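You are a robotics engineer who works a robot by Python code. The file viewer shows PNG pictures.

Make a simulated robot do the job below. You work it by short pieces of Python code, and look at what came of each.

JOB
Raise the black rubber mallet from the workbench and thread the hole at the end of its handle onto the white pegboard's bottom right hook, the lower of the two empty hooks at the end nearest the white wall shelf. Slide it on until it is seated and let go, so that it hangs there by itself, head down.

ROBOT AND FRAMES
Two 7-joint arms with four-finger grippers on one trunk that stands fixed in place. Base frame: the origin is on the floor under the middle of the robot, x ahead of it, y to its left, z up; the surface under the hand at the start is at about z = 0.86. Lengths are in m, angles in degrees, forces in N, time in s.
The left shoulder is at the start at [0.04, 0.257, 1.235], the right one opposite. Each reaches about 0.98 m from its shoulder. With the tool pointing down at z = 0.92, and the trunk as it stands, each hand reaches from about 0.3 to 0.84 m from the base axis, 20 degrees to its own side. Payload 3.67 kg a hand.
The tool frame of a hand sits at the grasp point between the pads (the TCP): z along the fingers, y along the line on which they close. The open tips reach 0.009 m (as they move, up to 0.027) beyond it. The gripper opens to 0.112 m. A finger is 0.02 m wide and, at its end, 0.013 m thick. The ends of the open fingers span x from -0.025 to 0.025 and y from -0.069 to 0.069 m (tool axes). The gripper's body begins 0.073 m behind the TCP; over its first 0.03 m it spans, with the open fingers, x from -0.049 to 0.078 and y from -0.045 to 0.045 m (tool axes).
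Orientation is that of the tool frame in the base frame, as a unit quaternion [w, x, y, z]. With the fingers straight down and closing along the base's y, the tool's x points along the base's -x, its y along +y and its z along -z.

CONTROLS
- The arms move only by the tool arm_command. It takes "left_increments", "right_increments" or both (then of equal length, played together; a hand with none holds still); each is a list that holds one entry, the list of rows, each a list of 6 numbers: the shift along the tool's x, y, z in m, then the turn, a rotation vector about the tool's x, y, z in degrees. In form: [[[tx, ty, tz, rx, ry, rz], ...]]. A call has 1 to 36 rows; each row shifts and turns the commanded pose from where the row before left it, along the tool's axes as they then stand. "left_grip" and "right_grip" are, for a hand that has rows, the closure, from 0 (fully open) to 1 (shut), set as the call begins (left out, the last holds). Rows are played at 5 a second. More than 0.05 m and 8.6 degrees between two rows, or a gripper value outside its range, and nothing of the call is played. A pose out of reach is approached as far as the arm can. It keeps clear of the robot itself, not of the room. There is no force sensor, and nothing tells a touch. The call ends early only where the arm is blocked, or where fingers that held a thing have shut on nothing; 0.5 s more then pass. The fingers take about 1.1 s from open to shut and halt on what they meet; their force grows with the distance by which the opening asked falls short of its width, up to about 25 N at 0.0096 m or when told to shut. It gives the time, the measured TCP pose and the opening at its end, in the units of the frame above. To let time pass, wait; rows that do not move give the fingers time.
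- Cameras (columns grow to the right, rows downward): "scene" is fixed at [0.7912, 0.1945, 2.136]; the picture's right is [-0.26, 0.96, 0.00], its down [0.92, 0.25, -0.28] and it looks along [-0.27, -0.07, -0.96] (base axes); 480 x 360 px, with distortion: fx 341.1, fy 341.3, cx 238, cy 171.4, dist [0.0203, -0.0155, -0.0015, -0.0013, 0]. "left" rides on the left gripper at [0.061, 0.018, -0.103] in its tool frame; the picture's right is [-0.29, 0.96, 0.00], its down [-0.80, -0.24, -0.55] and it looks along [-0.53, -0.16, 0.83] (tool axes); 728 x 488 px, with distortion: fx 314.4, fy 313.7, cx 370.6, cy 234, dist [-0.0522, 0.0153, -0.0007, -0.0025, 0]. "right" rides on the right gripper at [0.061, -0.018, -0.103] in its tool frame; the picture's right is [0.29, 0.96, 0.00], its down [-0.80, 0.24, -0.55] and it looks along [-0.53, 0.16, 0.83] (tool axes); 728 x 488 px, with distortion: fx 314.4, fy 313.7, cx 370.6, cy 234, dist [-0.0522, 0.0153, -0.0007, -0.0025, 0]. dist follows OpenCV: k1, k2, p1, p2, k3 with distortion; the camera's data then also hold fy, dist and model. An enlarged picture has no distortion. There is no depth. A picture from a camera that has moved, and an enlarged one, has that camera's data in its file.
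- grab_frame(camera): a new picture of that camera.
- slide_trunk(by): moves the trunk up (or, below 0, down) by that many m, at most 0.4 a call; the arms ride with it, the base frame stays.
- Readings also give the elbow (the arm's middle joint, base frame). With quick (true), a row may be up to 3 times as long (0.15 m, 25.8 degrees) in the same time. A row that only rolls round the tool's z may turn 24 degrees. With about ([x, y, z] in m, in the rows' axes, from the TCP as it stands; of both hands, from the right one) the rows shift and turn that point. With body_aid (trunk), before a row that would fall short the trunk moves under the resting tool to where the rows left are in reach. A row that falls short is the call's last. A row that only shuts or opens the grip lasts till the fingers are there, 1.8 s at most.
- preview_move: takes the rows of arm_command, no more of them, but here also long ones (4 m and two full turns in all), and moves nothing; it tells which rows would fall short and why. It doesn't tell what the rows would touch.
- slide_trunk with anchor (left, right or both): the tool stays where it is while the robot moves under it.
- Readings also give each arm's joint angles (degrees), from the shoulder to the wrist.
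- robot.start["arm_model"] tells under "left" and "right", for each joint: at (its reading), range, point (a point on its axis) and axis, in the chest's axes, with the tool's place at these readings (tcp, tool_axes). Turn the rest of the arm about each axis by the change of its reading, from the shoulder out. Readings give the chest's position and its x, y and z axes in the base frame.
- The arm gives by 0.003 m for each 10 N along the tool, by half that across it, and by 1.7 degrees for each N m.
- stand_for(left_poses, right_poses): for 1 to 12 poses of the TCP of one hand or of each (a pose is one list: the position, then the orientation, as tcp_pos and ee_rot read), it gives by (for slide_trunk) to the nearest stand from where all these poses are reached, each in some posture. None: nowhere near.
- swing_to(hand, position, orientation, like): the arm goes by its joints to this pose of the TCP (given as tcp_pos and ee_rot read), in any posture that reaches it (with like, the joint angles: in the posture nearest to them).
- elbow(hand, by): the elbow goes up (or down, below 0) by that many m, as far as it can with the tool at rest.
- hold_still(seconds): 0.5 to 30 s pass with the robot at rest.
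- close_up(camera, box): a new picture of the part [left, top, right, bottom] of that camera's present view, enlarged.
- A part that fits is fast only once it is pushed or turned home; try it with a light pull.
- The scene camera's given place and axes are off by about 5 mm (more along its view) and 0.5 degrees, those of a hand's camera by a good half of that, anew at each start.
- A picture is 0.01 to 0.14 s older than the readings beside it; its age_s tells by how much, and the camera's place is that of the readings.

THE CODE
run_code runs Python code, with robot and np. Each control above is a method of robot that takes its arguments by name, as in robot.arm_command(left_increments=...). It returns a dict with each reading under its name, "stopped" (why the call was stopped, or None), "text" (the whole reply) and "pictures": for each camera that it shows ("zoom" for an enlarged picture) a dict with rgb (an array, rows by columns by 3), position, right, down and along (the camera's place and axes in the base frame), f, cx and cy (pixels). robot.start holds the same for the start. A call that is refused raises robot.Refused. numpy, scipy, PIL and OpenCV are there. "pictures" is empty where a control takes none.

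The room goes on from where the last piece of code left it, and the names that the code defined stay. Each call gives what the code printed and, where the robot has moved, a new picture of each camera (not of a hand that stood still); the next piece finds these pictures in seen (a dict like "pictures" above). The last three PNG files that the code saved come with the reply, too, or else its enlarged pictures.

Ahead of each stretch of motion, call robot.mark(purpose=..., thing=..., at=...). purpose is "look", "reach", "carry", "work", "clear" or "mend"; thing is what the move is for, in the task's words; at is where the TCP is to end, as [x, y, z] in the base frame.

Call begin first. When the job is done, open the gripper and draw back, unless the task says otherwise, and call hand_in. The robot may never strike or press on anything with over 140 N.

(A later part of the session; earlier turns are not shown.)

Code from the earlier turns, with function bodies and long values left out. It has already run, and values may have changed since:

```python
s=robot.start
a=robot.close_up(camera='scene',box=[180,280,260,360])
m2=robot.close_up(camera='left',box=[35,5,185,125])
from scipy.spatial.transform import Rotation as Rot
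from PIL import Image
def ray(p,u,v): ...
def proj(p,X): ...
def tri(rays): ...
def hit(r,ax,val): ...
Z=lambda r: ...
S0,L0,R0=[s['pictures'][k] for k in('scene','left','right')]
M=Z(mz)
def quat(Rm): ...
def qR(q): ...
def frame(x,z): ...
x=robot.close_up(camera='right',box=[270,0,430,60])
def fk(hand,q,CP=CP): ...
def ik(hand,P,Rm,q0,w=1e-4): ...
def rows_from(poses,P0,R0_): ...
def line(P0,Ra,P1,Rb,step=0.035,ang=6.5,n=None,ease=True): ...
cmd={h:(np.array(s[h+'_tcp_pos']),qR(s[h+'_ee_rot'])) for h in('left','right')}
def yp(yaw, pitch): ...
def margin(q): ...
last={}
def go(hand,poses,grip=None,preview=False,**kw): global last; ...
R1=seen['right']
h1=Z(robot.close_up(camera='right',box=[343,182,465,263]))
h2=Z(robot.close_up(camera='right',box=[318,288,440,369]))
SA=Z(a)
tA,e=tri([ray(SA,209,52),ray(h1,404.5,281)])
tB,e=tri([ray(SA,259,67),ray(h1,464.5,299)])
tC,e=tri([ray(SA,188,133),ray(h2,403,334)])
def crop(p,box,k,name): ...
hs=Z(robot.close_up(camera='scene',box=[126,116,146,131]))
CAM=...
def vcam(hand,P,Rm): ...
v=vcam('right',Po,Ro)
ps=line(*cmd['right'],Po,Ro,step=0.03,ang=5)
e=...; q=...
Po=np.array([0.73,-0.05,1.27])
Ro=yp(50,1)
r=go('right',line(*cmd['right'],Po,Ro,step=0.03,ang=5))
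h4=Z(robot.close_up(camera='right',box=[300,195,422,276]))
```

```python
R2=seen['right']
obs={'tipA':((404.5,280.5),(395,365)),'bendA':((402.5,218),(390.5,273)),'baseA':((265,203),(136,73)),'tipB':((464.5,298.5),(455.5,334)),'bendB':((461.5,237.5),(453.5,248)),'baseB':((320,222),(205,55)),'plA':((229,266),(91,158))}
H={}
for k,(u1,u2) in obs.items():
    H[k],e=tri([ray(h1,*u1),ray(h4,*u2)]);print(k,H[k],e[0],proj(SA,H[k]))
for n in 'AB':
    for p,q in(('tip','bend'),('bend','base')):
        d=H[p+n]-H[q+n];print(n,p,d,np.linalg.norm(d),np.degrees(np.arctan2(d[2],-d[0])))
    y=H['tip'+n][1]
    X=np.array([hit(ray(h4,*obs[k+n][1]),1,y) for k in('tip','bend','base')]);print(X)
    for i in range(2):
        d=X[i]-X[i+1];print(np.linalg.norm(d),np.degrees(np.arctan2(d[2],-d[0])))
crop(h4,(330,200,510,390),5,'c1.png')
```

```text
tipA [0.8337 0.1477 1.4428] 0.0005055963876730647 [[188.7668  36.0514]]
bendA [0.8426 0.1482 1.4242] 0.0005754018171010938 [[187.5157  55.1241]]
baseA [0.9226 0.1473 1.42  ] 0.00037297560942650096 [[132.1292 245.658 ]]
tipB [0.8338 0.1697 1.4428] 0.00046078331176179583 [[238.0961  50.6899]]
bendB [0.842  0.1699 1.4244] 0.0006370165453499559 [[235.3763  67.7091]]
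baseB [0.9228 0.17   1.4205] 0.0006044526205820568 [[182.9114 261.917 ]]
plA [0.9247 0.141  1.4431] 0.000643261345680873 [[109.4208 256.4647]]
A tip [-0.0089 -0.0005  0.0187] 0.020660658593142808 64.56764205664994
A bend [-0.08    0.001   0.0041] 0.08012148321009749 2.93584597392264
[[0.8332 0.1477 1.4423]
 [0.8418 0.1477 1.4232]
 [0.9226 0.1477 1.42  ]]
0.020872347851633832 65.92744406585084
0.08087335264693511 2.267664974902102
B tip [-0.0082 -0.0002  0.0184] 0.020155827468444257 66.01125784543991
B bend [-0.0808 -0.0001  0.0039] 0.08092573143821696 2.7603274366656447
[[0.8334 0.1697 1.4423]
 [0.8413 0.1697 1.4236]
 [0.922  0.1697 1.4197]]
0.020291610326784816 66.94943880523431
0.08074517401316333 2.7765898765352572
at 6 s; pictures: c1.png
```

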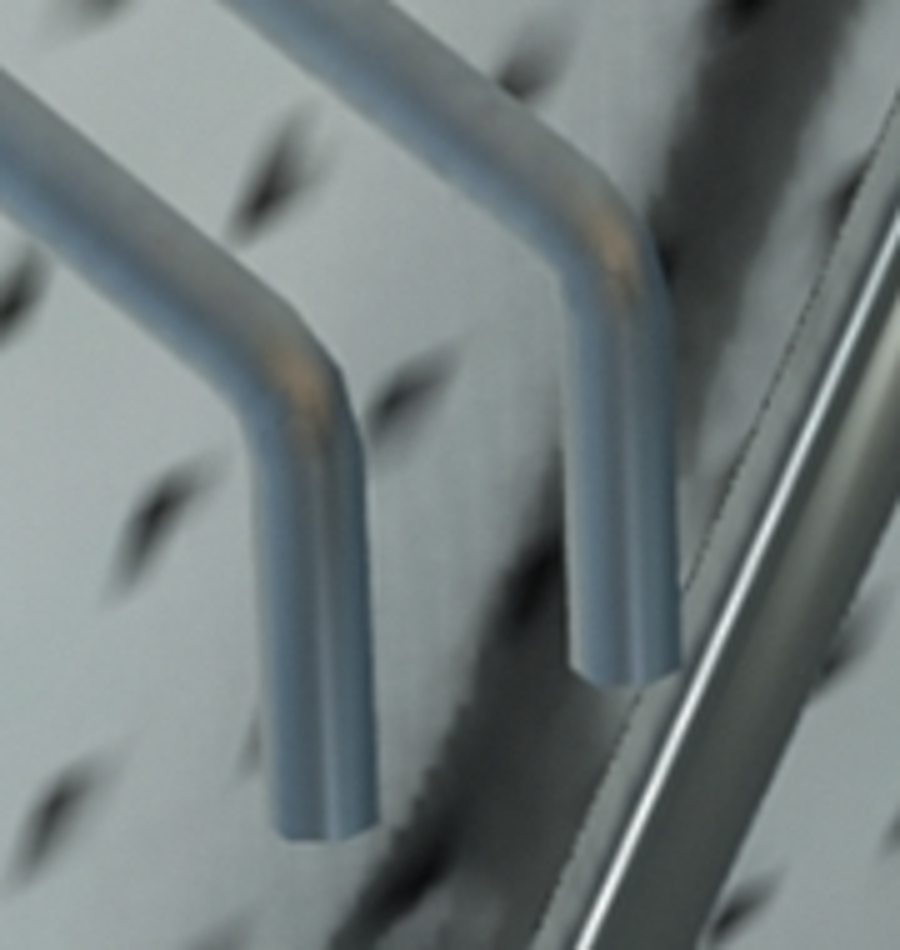

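```python
hd=np.array([0.12,-1,0.]);hd/=np.linalg.norm(hd)
Rg=frame(hd,[0,0,-1])
Rpre=Rg@Rot.from_euler('y',33,degrees=True).as_matrix();Ppre=np.array([0.33,-0.19,1.06])
print(Rpre)
v=vcam('left',Ppre,Rpre);print(v['position'],proj(v,[[0.35,-0.362,0.886],[0.32,-0.12,0.886],[0.317,-0.08,0.886]]))
qp,e=ik('left',Ppre,Rpre,np.array([101,1,-95,106,99,-83,20.]));print(qp,e,fk('left',qp)[2][[3,5]])
q0=np.array(s['left_joint angles'])
for t in np.linspace(0,1,11):
    p,R,pts=fk('left',q0+(qp-q0)*t);print(p,pts[3],pts[5],R[:,2])
```

```text
[[ 0.0999 -0.9929  0.0649]
 [-0.8327 -0.1191 -0.5408]
 [ 0.5446  0.     -0.8387]]
[ 0.3115 -0.1872  1.1796] [[356.0065  45.1192]
 [420.9144 299.035 ]
 [429.5863 341.484 ]]
[ 102.362    15.5746  -97.2652  121.0006   83.724   -50.2753 -152.8686] 9.271053689365737e-05 [[ 0.3799  0.3208  1.3062]
 [ 0.3157 -0.0702  1.2457]]
[0.4709 0.3231 1.4953] [0.1385 0.4375 1.523 ] [0.4702 0.3232 1.7168] [ 0.003  -0.0003 -1.    ]
[0.4556 0.4576 1.4666] [0.0804 0.5053 1.4838] [0.4257 0.4765 1.6853] [ 0.1348 -0.085  -0.9872]
[0.4463 0.5516 1.3941] [0.0429 0.5588 1.4195] [0.3961 0.5921 1.606 ] [ 0.2262 -0.1827 -0.9568]
[0.4615 0.5844 1.2968] [0.0348 0.594  1.3418] [0.3992 0.6497 1.4991] [ 0.2809 -0.295  -0.9133]
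[0.5037 0.5474 1.2043] [0.0587 0.6086 1.2652] [0.4368 0.6388 1.3947] [ 0.3013 -0.4125 -0.8597]
[0.5564 0.4459 1.1423] [0.1106 0.6017 1.2041] [0.4921 0.5611 1.3203] [ 0.2898 -0.5201 -0.8035]
[0.5919 0.2981 1.1201] [0.1805 0.5742 1.1693] [0.5361 0.4319 1.2875] [ 0.2518 -0.6038 -0.7564]
[0.5853 0.1313 1.1261] [0.2549 0.5284 1.1661] [0.5417 0.2763 1.2878] [ 0.1968 -0.6541 -0.7304]
[ 0.5274 -0.0236  1.1341] [0.3199 0.468  1.1932] [0.4971 0.1238 1.2967] [ 0.137  -0.6647 -0.7345]
[ 0.4317 -0.1376  1.1166] [0.3639 0.3973 1.2436] [0.4124 0.0019 1.2876] [ 0.0871 -0.6295 -0.7721]
[ 0.33 -0.19  1.06] [0.3799 0.3208 1.3062] [ 0.3157 -0.0702  1.2457] [ 0.0649 -0.5408 -0.8387]
at 6 s; pictures: none, as the robot has not moved
```

```python
Rg=frame(-hd,[0,0,-1]);Ppre=np.array([0.325,-0.16,1.07]);Rpre=Rg
v=vcam('left',Ppre,Rpre);print(v['position'],proj(v,[[0.35,-0.362,0.886],[0.32,-0.12,0.886],[0.317,-0.08,0.886]]))
qp,e=ik('left',Ppre,Rpre,np.array([101,1,-95,106,99,-83,20.]));print(qp,e,fk('left',qp)[2][[3,5]])
for t in np.linspace(0,1,11):
    p,R,pts=fk('left',q0+(qp-q0)*t);print(p,pts[3],pts[5],R[:,2])
Pg=np.array([0.325,-0.16,0.893])
keys=[(Ppre,Rg),(Pg,Rg),(Pg+[0,0,.1],Rg),(np.array([0.64,0.148,1.39]),yp(0,65)),(np.array([0.72,0.148,1.25]),yp(0,34)),(np.array([0.89,0.148,1.21]),yp(0,3))]
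q=qp.copy()
for A,B in zip(keys[:-1],keys[1:]):
    for p,R in line(*A,*B): q,e=ik('left',p,R,q)
    print(q.round(0),round(e,4),fk('left',q)[2][[3,5]].round(2).tolist())
print(fk('right',np.array(last['right_joint angles']))[2])
```

```text
[ 0.3356 -0.0973  1.173 ] [[420.2218 281.774 ]
 [356.2938  63.2213]
 [341.4511   2.9783]]
[103.0531   1.776  -91.3817 105.3283 102.3527 -85.6668  19.7643] 1.5948447384789546e-06 [[ 0.3833  0.2359  1.3147]
 [ 0.325  -0.1599  1.2915]]
[0.4709 0.3231 1.4953] [0.1385 0.4375 1.523 ] [0.4702 0.3232 1.7168] [ 0.003  -0.0003 -1.    ]
[0.4412 0.4634 1.4705] [0.0797 0.5111 1.478 ] [0.4201 0.4941 1.6889] [ 0.0949 -0.1388 -0.9858]
[0.4211 0.5562 1.3962] [0.0445 0.5668 1.4055] [0.3877 0.6224 1.6049] [ 0.1504 -0.2986 -0.9425]
[0.4306 0.5834 1.2966] [0.0428 0.6002 1.3197] [0.3954 0.6861 1.4897] [ 0.1586 -0.4634 -0.8718]
[0.4699 0.5396 1.205 ] [0.0764 0.6084 1.2381] [0.4456 0.6736 1.3797] [ 0.1093 -0.6052 -0.7885]
[0.5192 0.4335 1.1472] [0.1389 0.5909 1.1769] [0.5179 0.5869 1.307 ] [ 0.0053 -0.6926 -0.7213]
[0.5496 0.2864 1.1297] [0.2171 0.5495 1.1476] [0.5777 0.4416 1.2852] [-0.1274 -0.7005 -0.7022]
[0.5384 0.1269 1.1376] [0.2944 0.4878 1.154 ] [0.5916 0.264  1.3033] [-0.2402 -0.6186 -0.7481]
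[ 0.4821 -0.0151  1.1438] [0.3547 0.4108 1.1921] [0.5435 0.0858 1.3312] [-0.2774 -0.4553 -0.8461]
[ 0.3997 -0.1153  1.1237] [0.386  0.3248 1.2506] [ 0.4437 -0.0628  1.3344] [-0.1989 -0.2366 -0.9511]
[ 0.325 -0.16   1.07 ] [0.3833 0.2359 1.3147] [ 0.325  -0.1599  1.2915] [ 0. -0. -1.]
[  92.   -2. -108.  103.   88.  -72.   22.] 0.0 [[0.39, 0.22, 1.24], [0.33, -0.16, 1.11]]
[ 98.   1. -98. 106.  96. -80.  21.] 0.0 [[0.39, 0.23, 1.28], [0.33, -0.16, 1.21]]
[124.  31. -89.  77.  97. -97.  46.] 0.0 [[0.3, 0.41, 1.42], [0.55, 0.15, 1.59]]
[113.  42. -99. 101.  57. -66.  68.] 0.0 [[0.3, 0.47, 1.34], [0.54, 0.15, 1.37]]
[  96.   29. -101.   74.    5.  -44.   96.] 0.0 [[0.36, 0.4, 1.26], [0.67, 0.15, 1.22]]
[[ 0.04   -0.1802  1.2359]
 [ 0.04   -0.2557  1.2359]
 [ 0.1079 -0.3344  1.2535]
 [ 0.2909 -0.4972  1.2938]
 [ 0.4001 -0.4233  1.2925]
 [ 0.5814 -0.2214  1.2785]
 [ 0.6168 -0.1793  1.2775]]
at 6 s; pictures: none, as the robot has not moved
```

```python
Ppre=np.array([0.325,-0.165,1.03])
qp,e=ik('left',Ppre,Rg,np.array([101,1,-95,106,99,-83,20.]))
robot.mark(purpose='reach',thing='black rubber mallet',at=Ppre.tolist())
r=robot.swing_to(hand='left',position=Ppre.tolist(),orientation=quat(Rg),like=[float(x) for x in qp]);last=r
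print(r['text'])
cmd['left']=(Ppre,Rg)
```

```text
clock: 16.2
left_tcp_pos: [0.3252, -0.1656, 1.0295]
left_ee_rot: [0.0, 0.663, 0.749, -0.002]
left_gripper_width: 0.1119
left_joint angles: [98.5, 1.2, -93.0, 106.2, 97.2, -84.7, 21.4]
left_elbow: [0.3875, 0.2324, 1.2833]
right_tcp_pos: [0.7297, -0.0532, 1.2716]
right_ee_rot: [0.635, -0.302, 0.646, 0.297]
right_gripper_width: 0.1119
right_joint angles: [104.4, 48.3, -102.3, 97.8, -124.9, -2.7, -136.2]
right_elbow: [0.2877, -0.4965, 1.2915]
trunk travel left (down, up): [-0.357, 0.157]
chest position: [0.0056, -0.0022, 1.234]
chest axes: [[1.0, 0.0, -0.0048], [0.0, 1.0, 0.0016], [0.0048, -0.0016, 1.0]]
at 16 s; pictures: scene, right, left
```

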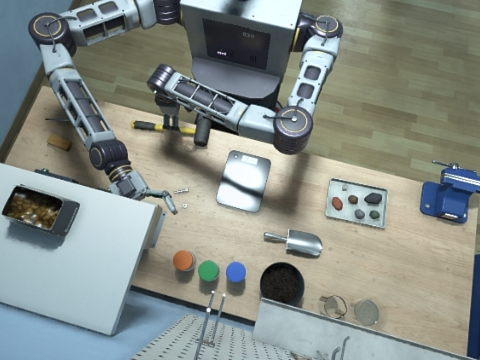

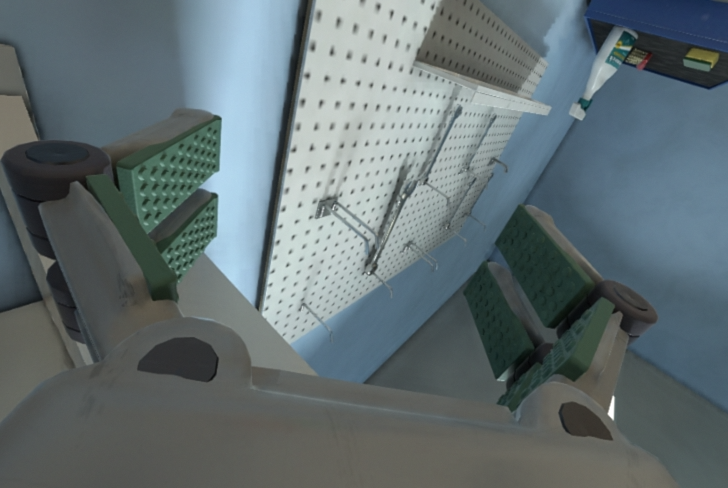

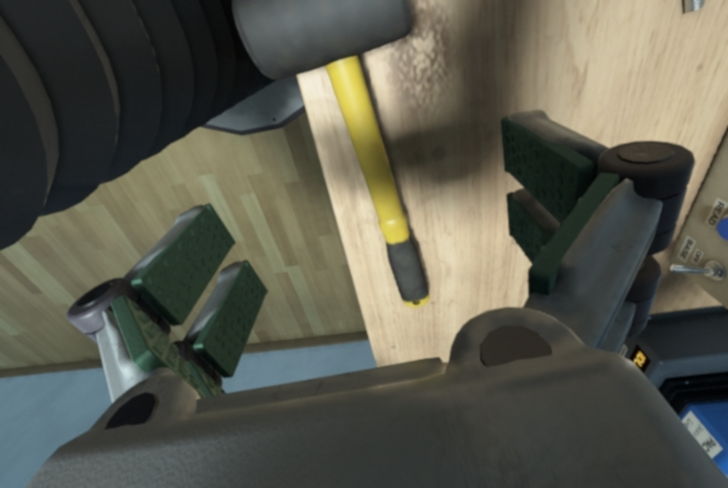

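```python
L1=seen['left']
g1=Z(robot.close_up(camera='left',box=[345,228,467,309]))
g2=Z(robot.close_up(camera='left',box=[220,0,490,180]))
g3=Z(robot.close_up(camera='left',box=[300,130,480,250]))
```

```text
at 16 s; pictures: 037_zoom.png, 038_zoom.png, 039_zoom.png
```

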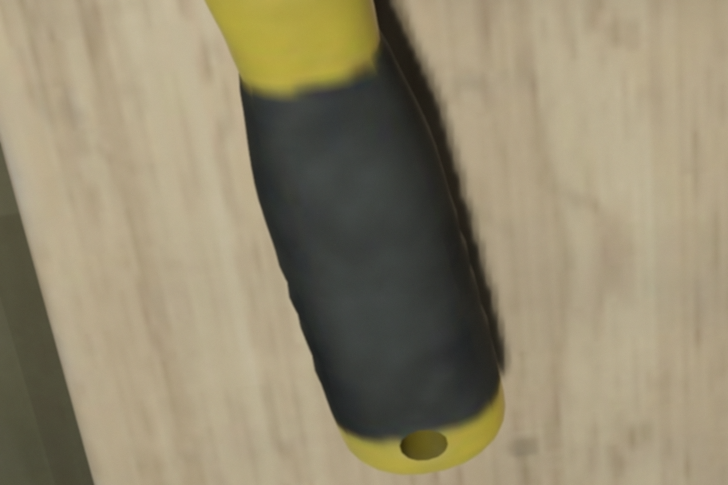

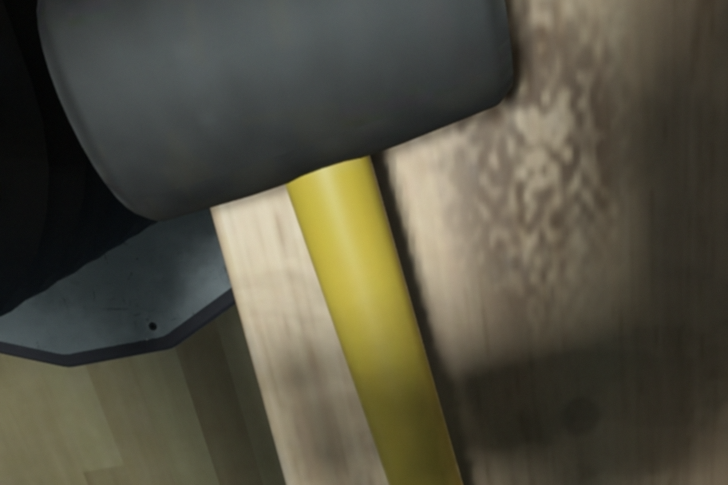

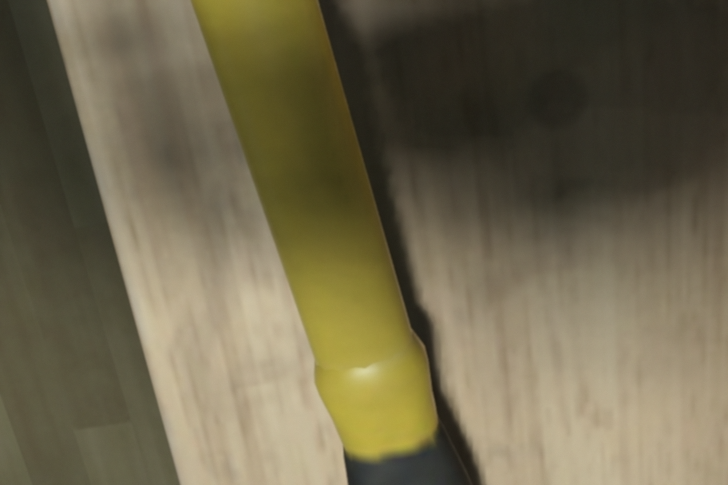

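```python
print('spot',tri([ray(g2,581,414),ray(Z(m2),438,382)]),tri([ray(g2,581,414),ray(Z(m2),438,382),ray(Z(x),264,242)]), tri([ray(g2,581,414),ray(M,216,238)]))
for z in(0.86,): print([hit(rr,2,z) for rr in(ray(g2,581,414),ray(Z(m2),438,382),ray(Z(x),264,242),ray(M,216,238))])
print('hole',tri([ray(g1,424,444),ray(Z(m2),123,410)]),tri([ray(g1,424,444),ray(hs,206,172)]))
for z in(0.88,0.885,0.89): print(z,hit(ray(g1,424,444),2,z),hit(ray(hs,206,172),2,z),hit(ray(Z(m2),123,410),2,z))
def pair(p,u1,u2,z):
    A=hit(ray(p,*u1),2,z);B=hit(ray(p,*u2),2,z);print((A+B)/2,np.linalg.norm(A-B));return (A+B)/2
n1=pair(g2,(287,184),(370,157),0.886)
n2=pair(g3,(192,0),(319,0),0.882)
n3=pair(g3,(314,358),(410,328),0.879)
pair(g1,(338,428),(500,385),0.873)
pair(g1,(400,447),(448,441),0.885)
pair(g2,(60,120),(508,10),0.888)
print((n3-n1)/np.linalg.norm(n3-n1))
print(hit(ray(g2,165,220),2,0.888),hit(ray(g2,500,103),2,0.888))
pair(Z(x),(492,140),(622,160),0.888)
```

```text
spot (array([ 0.38  , -0.2046,  0.8722]), [0.0018746546057901452, 0.0018746546057900946]) (array([ 0.3803, -0.2079,  0.8671]), [0.002480206735083122, 0.0017966927343881641, 0.000870309895261642]) (array([ 0.3826, -0.2074,  0.8486]), [0.004903952111867496, 0.004903952111867585])
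[array([ 0.3803, -0.2082,  0.86  ]), array([ 0.381 , -0.2151,  0.86  ]), array([ 0.3805, -0.2096,  0.86  ]), array([ 0.3874, -0.1988,  0.86  ])]
hole (array([ 0.3425, -0.3892,  0.8677]), [0.001823599880114618, 0.0018235998801146487]) (array([ 0.3469, -0.358 ,  0.8894]), [0.005870663645249993, 0.005870663645250022])
0.88 [ 0.3427 -0.3736  0.88  ] [ 0.3489 -0.3582  0.88  ] [ 0.343  -0.3793  0.88  ]
0.885 [ 0.3426 -0.3683  0.885 ] [ 0.3507 -0.356   0.885 ] [ 0.3435 -0.3743  0.885 ]
0.89 [ 0.3425 -0.363   0.89  ] [ 0.3525 -0.3538  0.89  ] [ 0.344  -0.3693  0.89  ]
[ 0.3129 -0.1196  0.886 ] 0.02340420979553796
[ 0.3189 -0.1703  0.882 ] 0.025119478684615185
[ 0.3287 -0.2534  0.879 ] 0.02377125286084283
[ 0.3427 -0.3706  0.873 ] 0.03284833615123227
[ 0.3426 -0.3683  0.885 ] 0.009093189347600094
[ 0.3056 -0.0951  0.888 ] 0.11601411138005827
[ 0.1169 -0.9918 -0.0519]
[ 0.2665 -0.1234  0.888 ] [ 0.3596 -0.1122  0.888 ]
[ 0.31  -0.091  0.888] 0.05752678120061673
at 16 s; pictures: none, as the robot has not moved
```

```python
Rg=frame([-0.117,0.992,0.052],np.cross(np.cross([-0.117,0.992,0.052],[0,0,-1]),[-0.117,0.992,0.052]));print(Rg)
Pg=np.array([0.3184,-0.166,0.892])
robot.mark(purpose='reach',thing='black rubber mallet',at=Pg.tolist())
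r=go('left',line(*cmd['left'],Pg,Rg,step=0.018),grip=0.4)
```

```text
[[-0.117   0.9931 -0.0061]
 [ 0.9918  0.1171  0.0516]
 [ 0.052   0.     -0.9986]]
stopped None P [ 0.3189 -0.1657  0.892 ] err [0.0005 0.0003 0.    ] rot err [-0.0959  0.1798 -0.3325] w 0.0667 q [89.6, -3.8, -106.3, 101.6, 87.1, -77.1, 22.7] chest [0.0059, -0.0021, 1.2376]
at 18 s; pictures: scene, left
```

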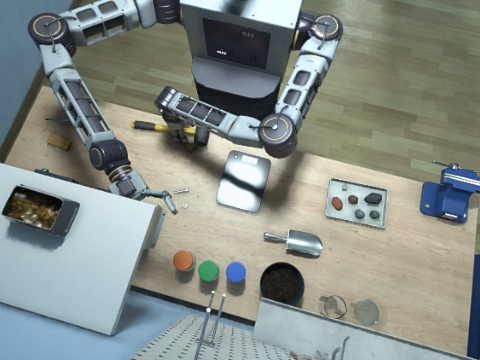

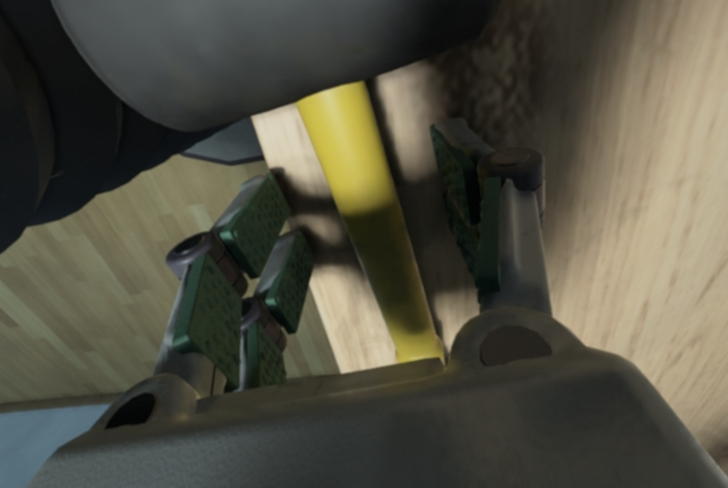

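```python
L2=seen['left']
def tool(r,hand='left'): return np.array(r[hand+'_tcp_pos']),qR(r[hand+'_ee_rot'])
def yedges(p,rows):
    im=p['rgb'].astype(float);out=[]
    sat=(np.minimum(im[...,0],im[...,1])-im[...,2])/(np.maximum(im[...,0],im[...,1])+5)
    for v in rows:
        idx=np.where(sat[v]>0.5)[0];idx=idx[(idx>250)&(idx<480)]
        segs=np.split(idx,np.where(np.diff(idx)>25)[0]+1);sg_=max(segs,key=len);out.append((v,sg_[0]-.5,sg_[-1]+.5))
    return out
P,Rm=tool(last)
for v,u1,u2 in yedges(L2,[120,160,190,240,280,320]):
    o,d1=ray(L2,u1,v);_,d2=ray(L2,u2,v)
    o=Rm.T@(o-P);A=hit((o,Rm.T@d1),2,0.009);B=hit((o,Rm.T@d2),2,0.009);print(v,u1,u2,(A+B)/2,(B-A)[1])
print(tri([ray(g2,287,184),ray(L2,297,102)]),tri([ray(g2,370,157),ray(L2,363,81)]))
```

```text
Traceback (most recent call last):
  File "code20", line 12, in <module>
    for v,u1,u2 in yedges(L2,[120,160,190,240,280,320]):
                   ~~~~~~^^^^^^^^^^^^^^^^^^^^^^^^^^^^^^
  File "code20", line 9, in yedges
    segs=np.split(idx,np.where(np.diff(idx)>25)[0]+1);sg_=max(segs,key=len);out.append((v,sg_[0]-.5,sg_[-1]+.5))
                                                                                          ~~~^^^
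IndexError: index 0 is out of bounds for axis 0 with size 0
at 18 s; pictures: none, as the robot has not moved
```

```python
print(tri([ray(g2,287,184),ray(L2,297,102)]),tri([ray(g2,370,157),ray(L2,363,81)]))
for u1,u2 in [((297,102),(363,81)),((338,210),(395,192)),((396,349),(433,338))]:
    o,d1=ray(L2,*u1);_,d2=ray(L2,*u2)
    o=Rm.T@(o-P);A=hit((o,Rm.T@d1),2,0.009);B=hit((o,Rm.T@d2),2,0.009);print((A+B)/2,(B-A)[1])
crop(L2,(200,60,560,380),3,'c1.png')
```

```text
(array([ 0.3008, -0.1209,  0.8826]), [0.0001125063051229424, 0.00011250630512289652]) (array([ 0.3219, -0.1218,  0.8298]), [5.4488714857744015e-05, 5.448871485783804e-05])
[ 0.0464 -0.0001  0.009 ] 0.02317600473896398
[ 0.004  -0.0007  0.009 ] 0.024194021378603478
[-0.09   -0.0014  0.009 ] 0.022029290248672305
at 18 s; pictures: c1.png
```

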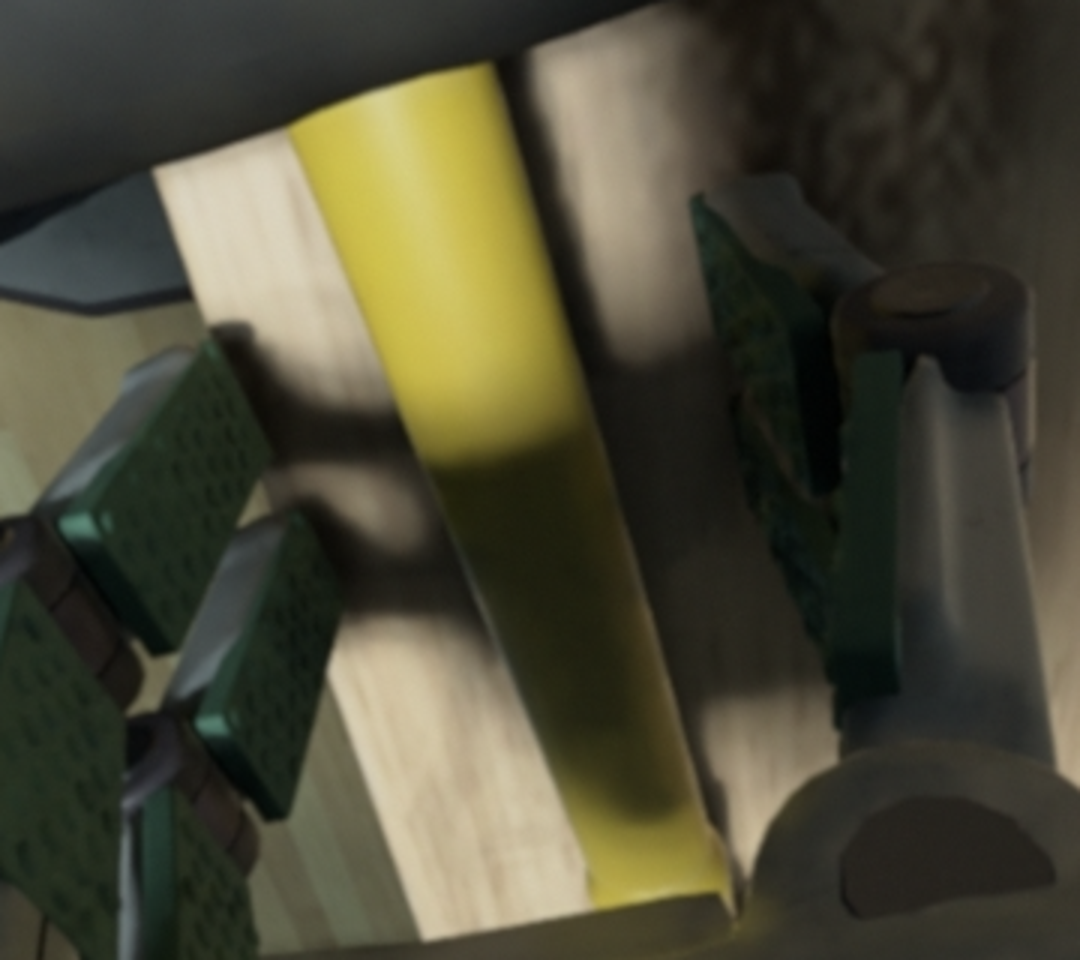

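```python
Pgm,Rgm=tool(last)
r=go('left',[cmd['left']],grip=1.0)
L3=robot.grab_frame(camera='left')['pictures']['left'];Image.fromarray(L3['rgb']).save('c1.png')
if 0.017<r['left_gripper_width']<0.027:
    Pl=Pg+[0.01,0.02,0.08]
    robot.mark(purpose='carry',thing='black rubber mallet',at=Pl.tolist())
    r=go('left',[(Pg+d,Rg) for d in np.array([[0,0,.006],[0,0,.018],[.001,.002,.036],[.004,.008,.056],[.008,.015,.072],[.01,.02,.08]])])
```

```text
stopped None P [ 0.3197 -0.1666  0.8922] err [ 0.0013 -0.0006  0.0002] rot err [-0.0388  0.2643  0.4019] w 0.0224 q [89.6, -3.8, -106.2, 101.4, 87.3, -77.2, 21.9] chest [0.0061, -0.002, 1.2376]
stopped None P [ 0.3292 -0.1461  0.9717] err [ 0.0008 -0.0001 -0.0003] rot err [ 0.0722 -0.1335  0.1574] w 0.0224 q [95.9, 1.3, -99.2, 106.5, 94.0, -82.4, 20.7] chest [0.0061, -0.0017, 1.2338]
at 21 s; pictures: scene, left, c1.png
```

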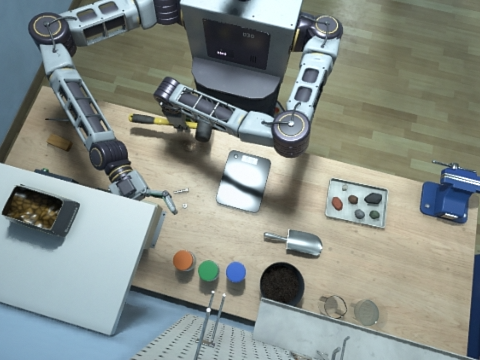

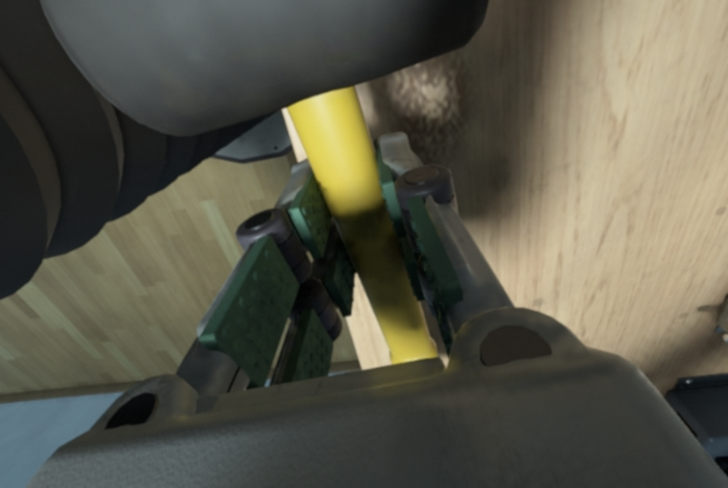

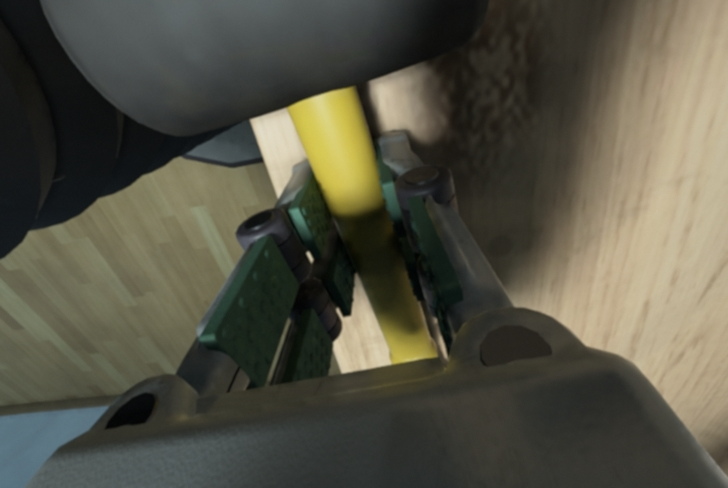

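```python
L4=seen['left']
print('hole top in tool',Rgm.T@(np.array([0.3426,-0.366,0.887])-Pgm))
hb=np.array([-0.202,-0.002,0.021]) # hole's lower opening in the tool frame
tipA=H['tipA'];ut=np.array([-np.cos(np.radians(65)),0,np.sin(np.radians(65))])
R65=yp(0,65);P1=tipA+0.04*ut-R65@hb;print(P1)
P0,Ra=cmd['left']
ctrl=np.array([P0,[0.38,0.12,1.06],[0.45,0.19,1.40],P1])
def bez(c,t): return (1-t)**3*c[0]+3*(1-t)**2*t*c[1]+3*(1-t)*t*t*c[2]+t**3*c[3]
n=28;ts=np.arange(1,n+1)/n;ts=ts-0.7*np.sin(2*np.pi*ts)/(2*np.pi)
rv=Rot.from_matrix(Ra.T@R65).as_rotvec()
carry=[(bez(ctrl,t),Ra@Rot.from_rotvec(rv*(1-(1-t)**1.5)).as_matrix()) for t in ts]
Pr,Rr=tool(last,'right')
obs_pts=np.array([Pr+Rr@np.array(o) for o in[(0,.08,0),(0,-.08,0),(0,.08,-.04),(0,.045,-.1),(.08,0,-.1),(0,0,-.15),(0,0,-.22)]]+[[0.712,0,1.47],[0.5,-0.31,1.28],tipA])
for p,R in carry[::2]:
    pts=np.array([p+R@np.array([x_,0,.009]) for x_ in np.linspace(-.215,.1,12)]+[p-R[:,2]*k for k in(.1,.2,.25)])
    D=np.linalg.norm(pts[:,None]-obs_pts[None],axis=2);print(p,pts[0],D.min().round(3),D.min(0).argmin())
print(np.abs(np.array(rows_from(carry,*cmd['left']))).max(0))
go('left',carry,preview=True)
```

```text
hole top in tool [-0.2017 -0.0011 -0.0061]
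[0.6248 0.1497 1.4127]
[ 0.3301 -0.1374  0.975 ] [ 0.3603 -0.3496  0.9562] 0.241 8
[ 0.3343 -0.1168  0.983 ] [ 0.3767 -0.3272  0.9678] 0.255 8
[ 0.3409 -0.0872  0.997 ] [ 0.401  -0.2935  0.9873] 0.278 8
[ 0.3511 -0.0465  1.0216] [ 0.4361 -0.2442  1.0205] 0.275 8
[0.3663 0.0026 1.061 ] [ 0.4812 -0.179   1.072 ] 0.225 4
[0.3872 0.0535 1.1168] [ 0.5328 -0.1029  1.1425] 0.144 4
[0.4144 0.0984 1.1849] [ 0.5856 -0.0254  1.226 ] 0.074 2
[0.4477 0.1316 1.2555] [0.6358 0.0429 1.3107] 0.068 0
[0.4852 0.1513 1.3173] [0.6818 0.0944 1.3835] 0.131 7
[0.5233 0.1593 1.3626] [0.7228 0.127  1.4364] 0.113 9
[0.558  0.1599 1.3901] [0.7577 0.1438 1.4686] 0.08 9
[0.5857 0.1571 1.404 ] [0.785  0.1503 1.485 ] 0.064 9
[0.6055 0.1538 1.4099] [0.8044 0.1515 1.492 ] 0.057 9
[0.6192 0.151  1.4122] [0.8179 0.1507 1.4948] 0.054 9
[0.0246 0.0287 0.0324 1.1008 1.5674 5.6578]
every row is in reach
at 21 s; pictures: scene
```

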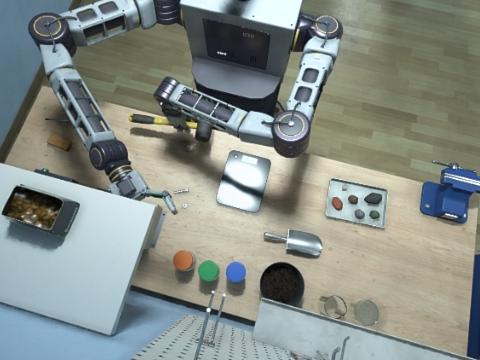

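```python
ctrl=np.array([P0,[0.38,0.20,1.05],[0.43,0.23,1.40],P1])
carry=[(bez(ctrl,t),Ra@Rot.from_rotvec(rv*(1-(1-t)**1.7)).as_matrix()) for t in ts]
dm=min(np.linalg.norm(np.array([p+R@np.array([x_,0,.009]) for x_ in np.linspace(-.215,.1,12)])[:,None]-obs_pts[None,:9],axis=2).min() for p,R in carry)
rw=np.array(rows_from(carry,*cmd['left']));print(dm,np.linalg.norm(rw[:,:3],axis=1).max(),np.linalg.norm(rw[:,3:],axis=1).max())
pv=robot.preview_move(left_increments=[rw.tolist()])['text'];print(pv)
if dm>0.09 and pv.startswith('every'):
    robot.mark(purpose='carry',thing='black rubber mallet',at=P1.tolist())
    r=go('left',carry)
    def look(rb=[320,215,442,296],sb=[182,266,242,311]):
        zr=Z(robot.close_up(camera='right',box=rb));zs=Z(robot.close_up(camera='scene',box=sb))
        Image.fromarray(zr['rgb']).save('zr.png');Image.fromarray(zs['rgb']).resize((960,zs['rgb'].shape[0]*2),Image.BICUBIC).save('zs.png')
        return dict(r=zr,s=zs,T=tool(last))
    V1=look(rb=[310,215,472,323])
```

```text
0.09212217645341872 0.04346664131104376 6.207390469086168
every row is in reach
stopped None P [0.6252 0.15   1.4143] err [0.0004 0.0003 0.0016] rot err [-0.2237 -0.1819  0.0496] w 0.0224 q [125.7, 31.9, -86.1, 78.0, 96.6, -101.1, 47.1] chest [0.0062, -0.0009, 1.2351]
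at 28 s; pictures: scene, left, zr.png, zs.png
```

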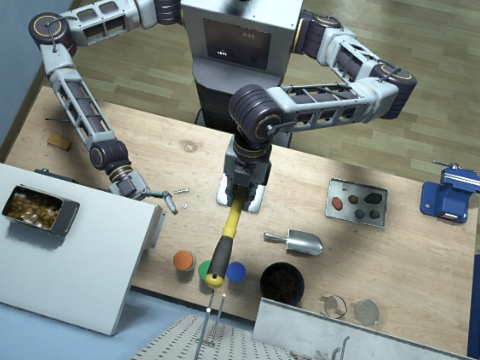

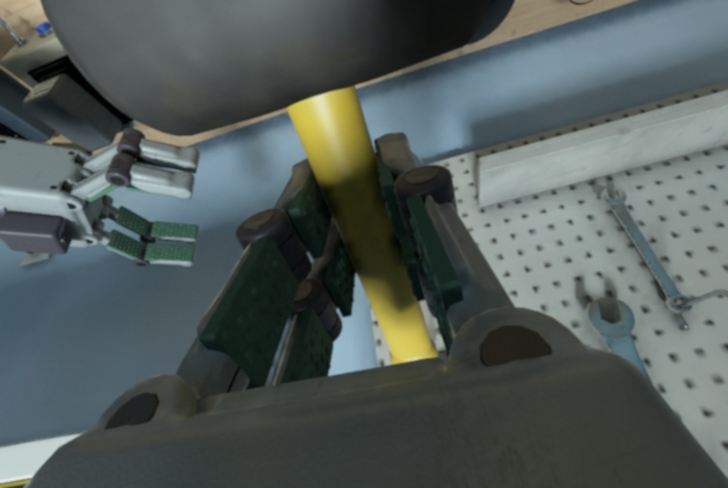

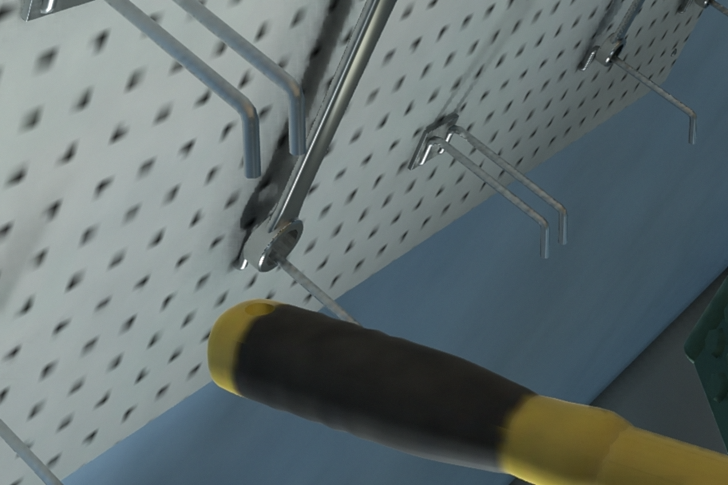

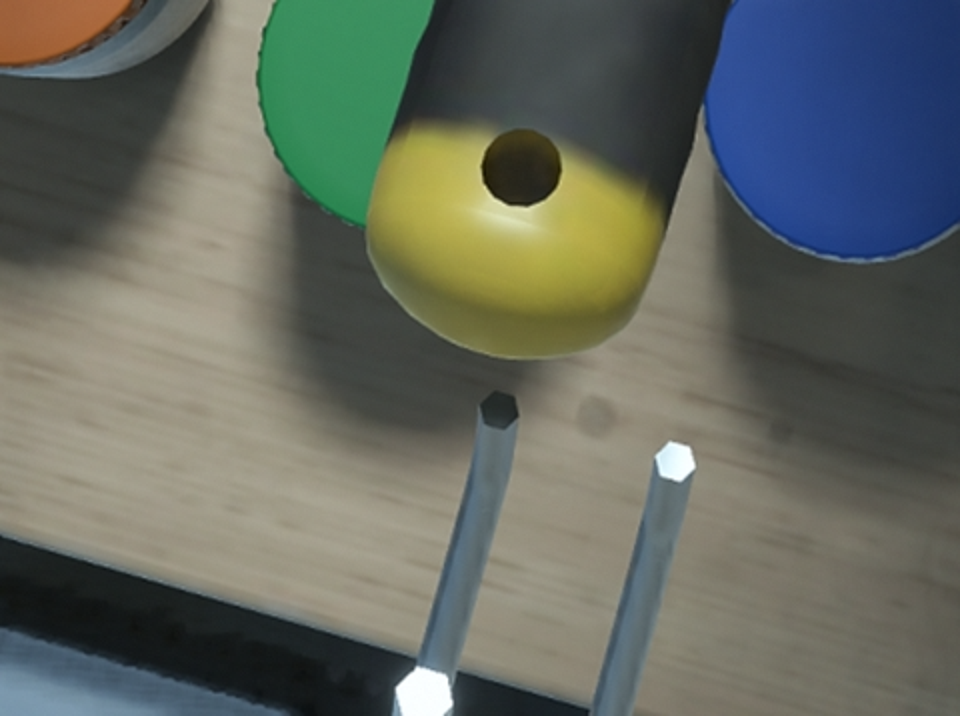

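```python
V1b=look(rb=[306,235,428,316])
crop(V1b['r'],(260,60,480,420),3,'c1.png')
print(V1b['r']['position'],h4['position'],proj(V1b['r'],[H['tipA'],H['tipB']]))
```

```text
[ 0.6752 -0.1434  1.212 ] [ 0.6749 -0.1424  1.2115] [[355.2896 115.3486]
 [415.785   84.7474]]
at 28 s; pictures: zr.png, zs.png, c1.png
```

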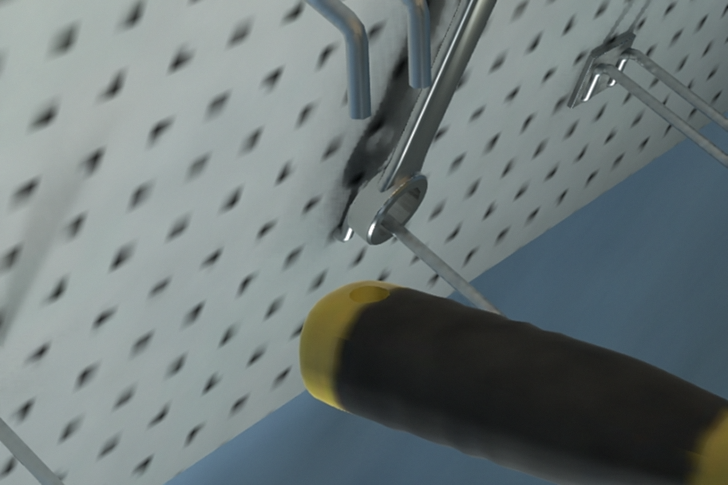

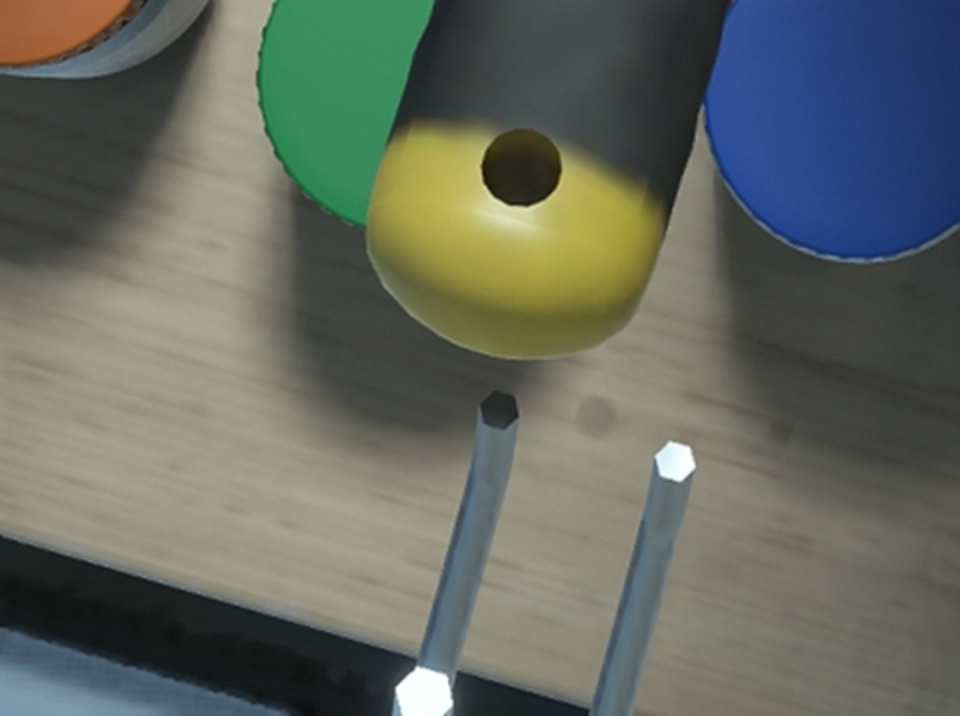

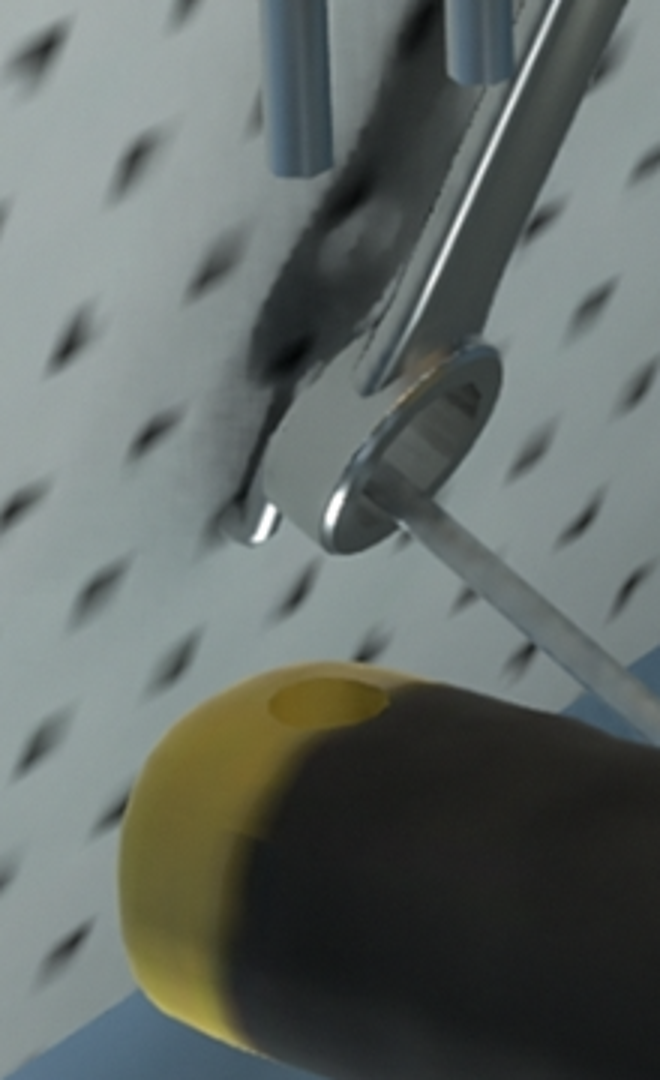

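```python
def fixcam(p,X,uv):
    o,d=ray(p,*uv);Xr=o+d*((X-o)@d);q=dict(p);q['position']=np.array(p['position'])+(X-Xr);return q,X-Xr
sc,dS=fixcam(V1b['s'],tipA,(499/2-.25,410/2-.25));rc,dR=fixcam(V1b['r'],tipA,(360,116))
print(dS,dR,proj(sc,H['tipB'])*2,proj(rc,H['tipB']))
P,Rm=V1b['T']
o1,d1=ray(rc,369.7,294.3);o2,d2=ray(sc,521/2-.25,167.5/2-.25)
print('free L',np.linalg.solve(np.stack([d1,-d2,-Rm[:,2]],1),o2-o1))
for L in(0.024,0.0275,0.03):
    B,e=tri([(o1,d1),(o2+L*Rm[:,2],d2)]);print(L,B,e,'tool',Rm.T@(B-P),'rel tip',R65.T@(B-tipA))
# the handle's centre line in the wider picture
rc0,_=fixcam(V1['r'],tipA,(252.5,176))
for uv in[(258,351),(400,393),(515,435),(620,464)]:
    print(Rm.T@(hit(ray(rc0,*uv),1,B[1]+0.001)-P))
```

```text
[-0.0041 -0.0103  0.0003] [ 0.0008 -0.0006  0.0002] [[674.4706 461.5364]] [[420.2312  85.3615]]
free L [0.4184 0.6357 0.0246]
0.024 [0.8149 0.146  1.4797] [9.047949960787005e-05, 9.04794996078171e-05] tool [-0.1995 -0.0039  0.0216] rel tip [ 0.0014 -0.0018 -0.0413]
0.0275 [0.8158 0.1465 1.4804] [0.0004786540426248743, 0.000478654042624905] tool [-0.2006 -0.0034  0.0213] rel tip [ 0.0003 -0.0012 -0.0417]
0.03 [0.8164 0.1469 1.481 ] [0.0008851780013626209, 0.0008851780013626404] tool [-0.2014 -0.003   0.021 ] rel tip [-0.0005 -0.0009 -0.0419]
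[-0.2028 -0.002   0.0061]
[-0.1521 -0.002   0.0072]
[-0.1162 -0.0021  0.0056]
[-0.0866 -0.0021  0.007 ]
at 28 s; pictures: none, as the robot has not moved
```

```python
hb=np.array([-0.2003,-0.0035,0.0213])
P,Rm=tool(last);d=tipA+0.004*ut-(P+Rm@hb)
Pn=cmd['left'][0]+d
robot.mark(purpose='carry',thing="mallet's hole onto the bottom right hook",at=Pn.tolist())
r=go('left',line(*cmd['left'],Pn,cmd['left'][1],n=6))
RB=[306,212,428,293];SB=[182,272,242,317]
V2=look(RB,SB);crop(V2['r'],(260,140,500,420),3,'c1.png')
```

```text
stopped None P [0.6404 0.1501 1.3795] err [-0.0009 -0.0009  0.0006] rot err [-0.2237 -0.1819  0.0496] w 0.0224 q [123.5, 33.0, -87.9, 80.2, 95.5, -97.6, 47.6] chest [0.0063, -0.0008, 1.2354]
at 29 s; pictures: scene, left, zr.png, zs.png, c1.png
```

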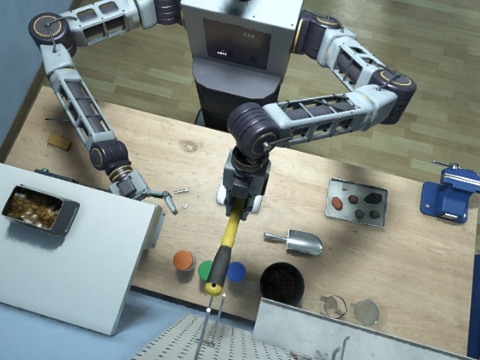

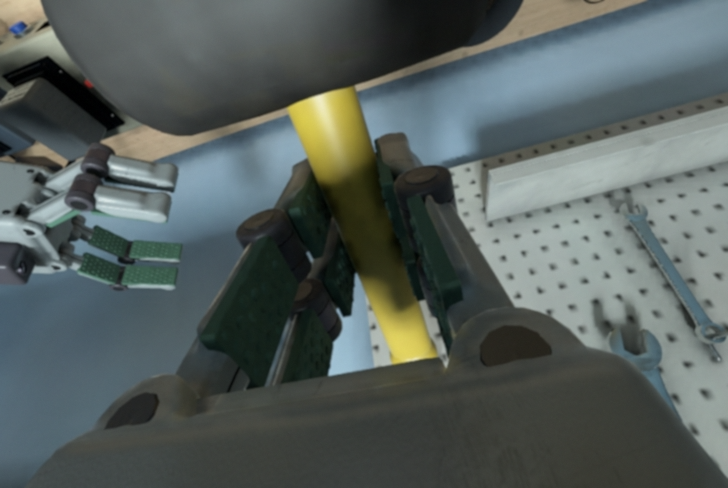

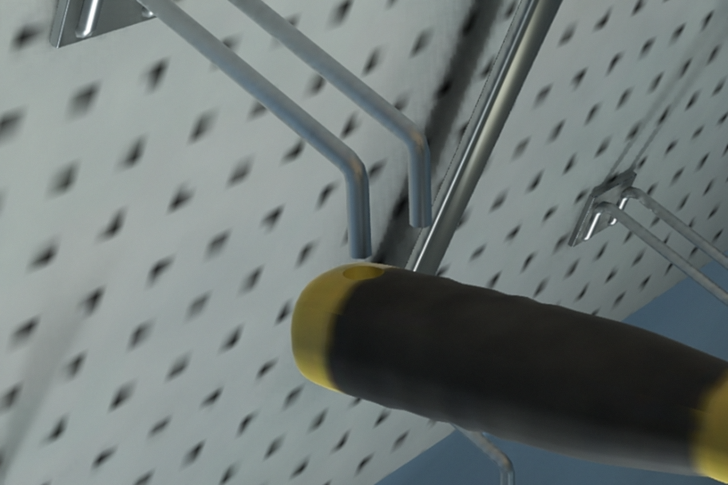

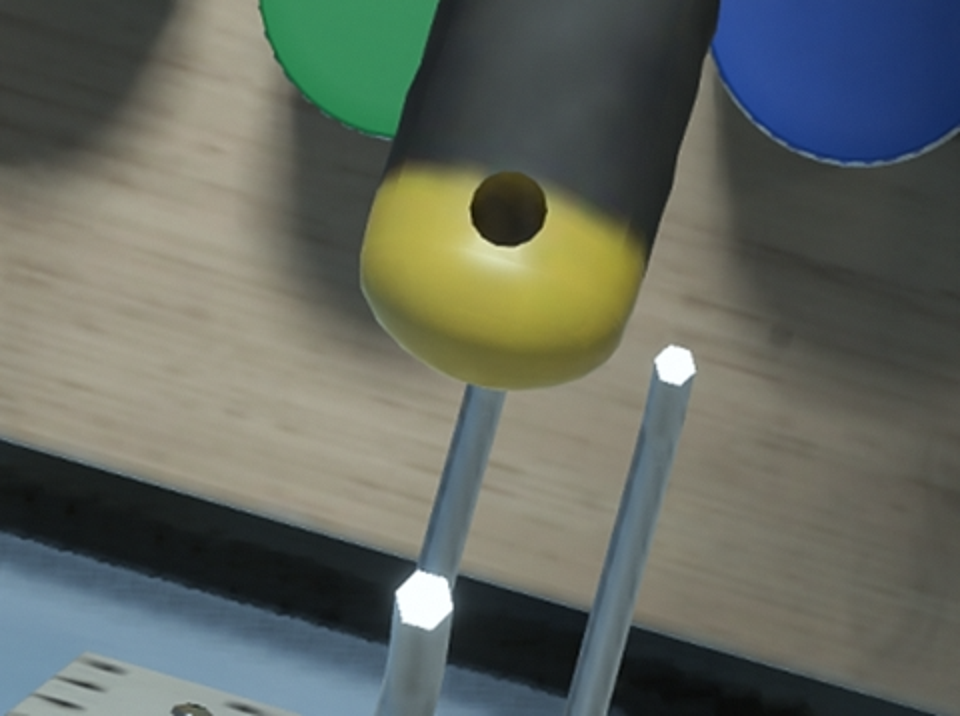

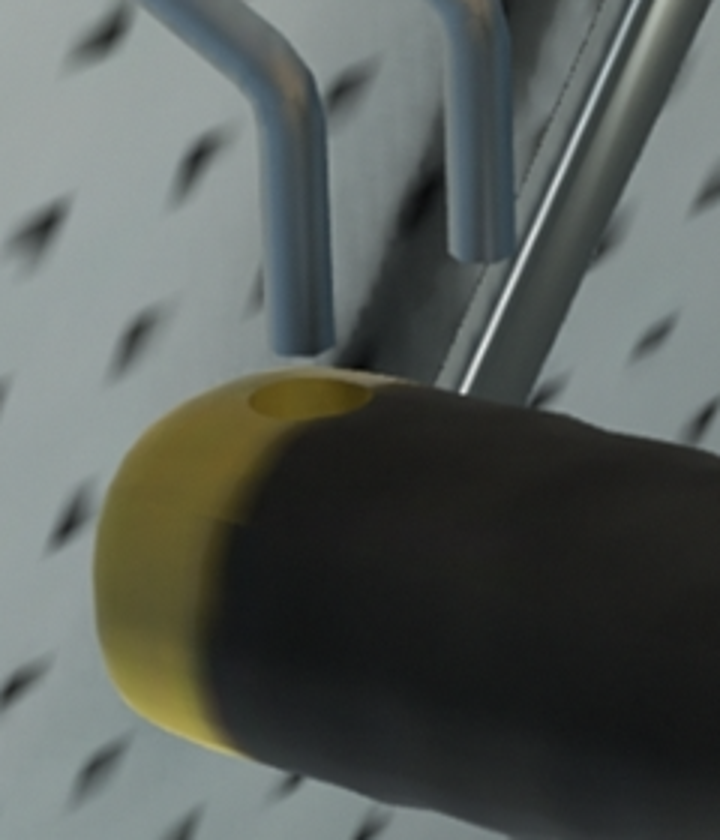

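```python
sc,dS=fixcam(V2['s'],H['tipB'],(675/2-.25,365/2-.25));rc,dR=fixcam(V2['r'],tipA,(360.8,255.5))
P,Rm=V2['T']
o1,d1=ray(rc,363.2,272.7);o2,d2=ray(sc,508.5/2-.25,209/2-.25)
print('free L',np.linalg.solve(np.stack([d1,-d2,-Rm[:,2]],1),o2-o1))
for L in(0.024,0.0275):
    B,e=tri([(o1,d1),(o2+L*Rm[:,2],d2)]);print(L,B,e,'tool',Rm.T@(B-P),'rel tip',R65.T@(B-tipA))
```

```text
free L [0.4037 0.67   0.0246]
0.024 [0.8311 0.1468 1.4454] [9.551227066814598e-05, 9.551227066832269e-05] tool [-0.2006 -0.0032  0.0215] rel tip [ 0.0012 -0.0009 -0.0035]
0.0275 [0.832  0.1473 1.4461] [0.0004245778767440117, 0.00042457787674381414] tool [-0.2017 -0.0027  0.0213] rel tip [ 0.0002 -0.0004 -0.0037]
at 29 s; pictures: none, as the robot has not moved
```

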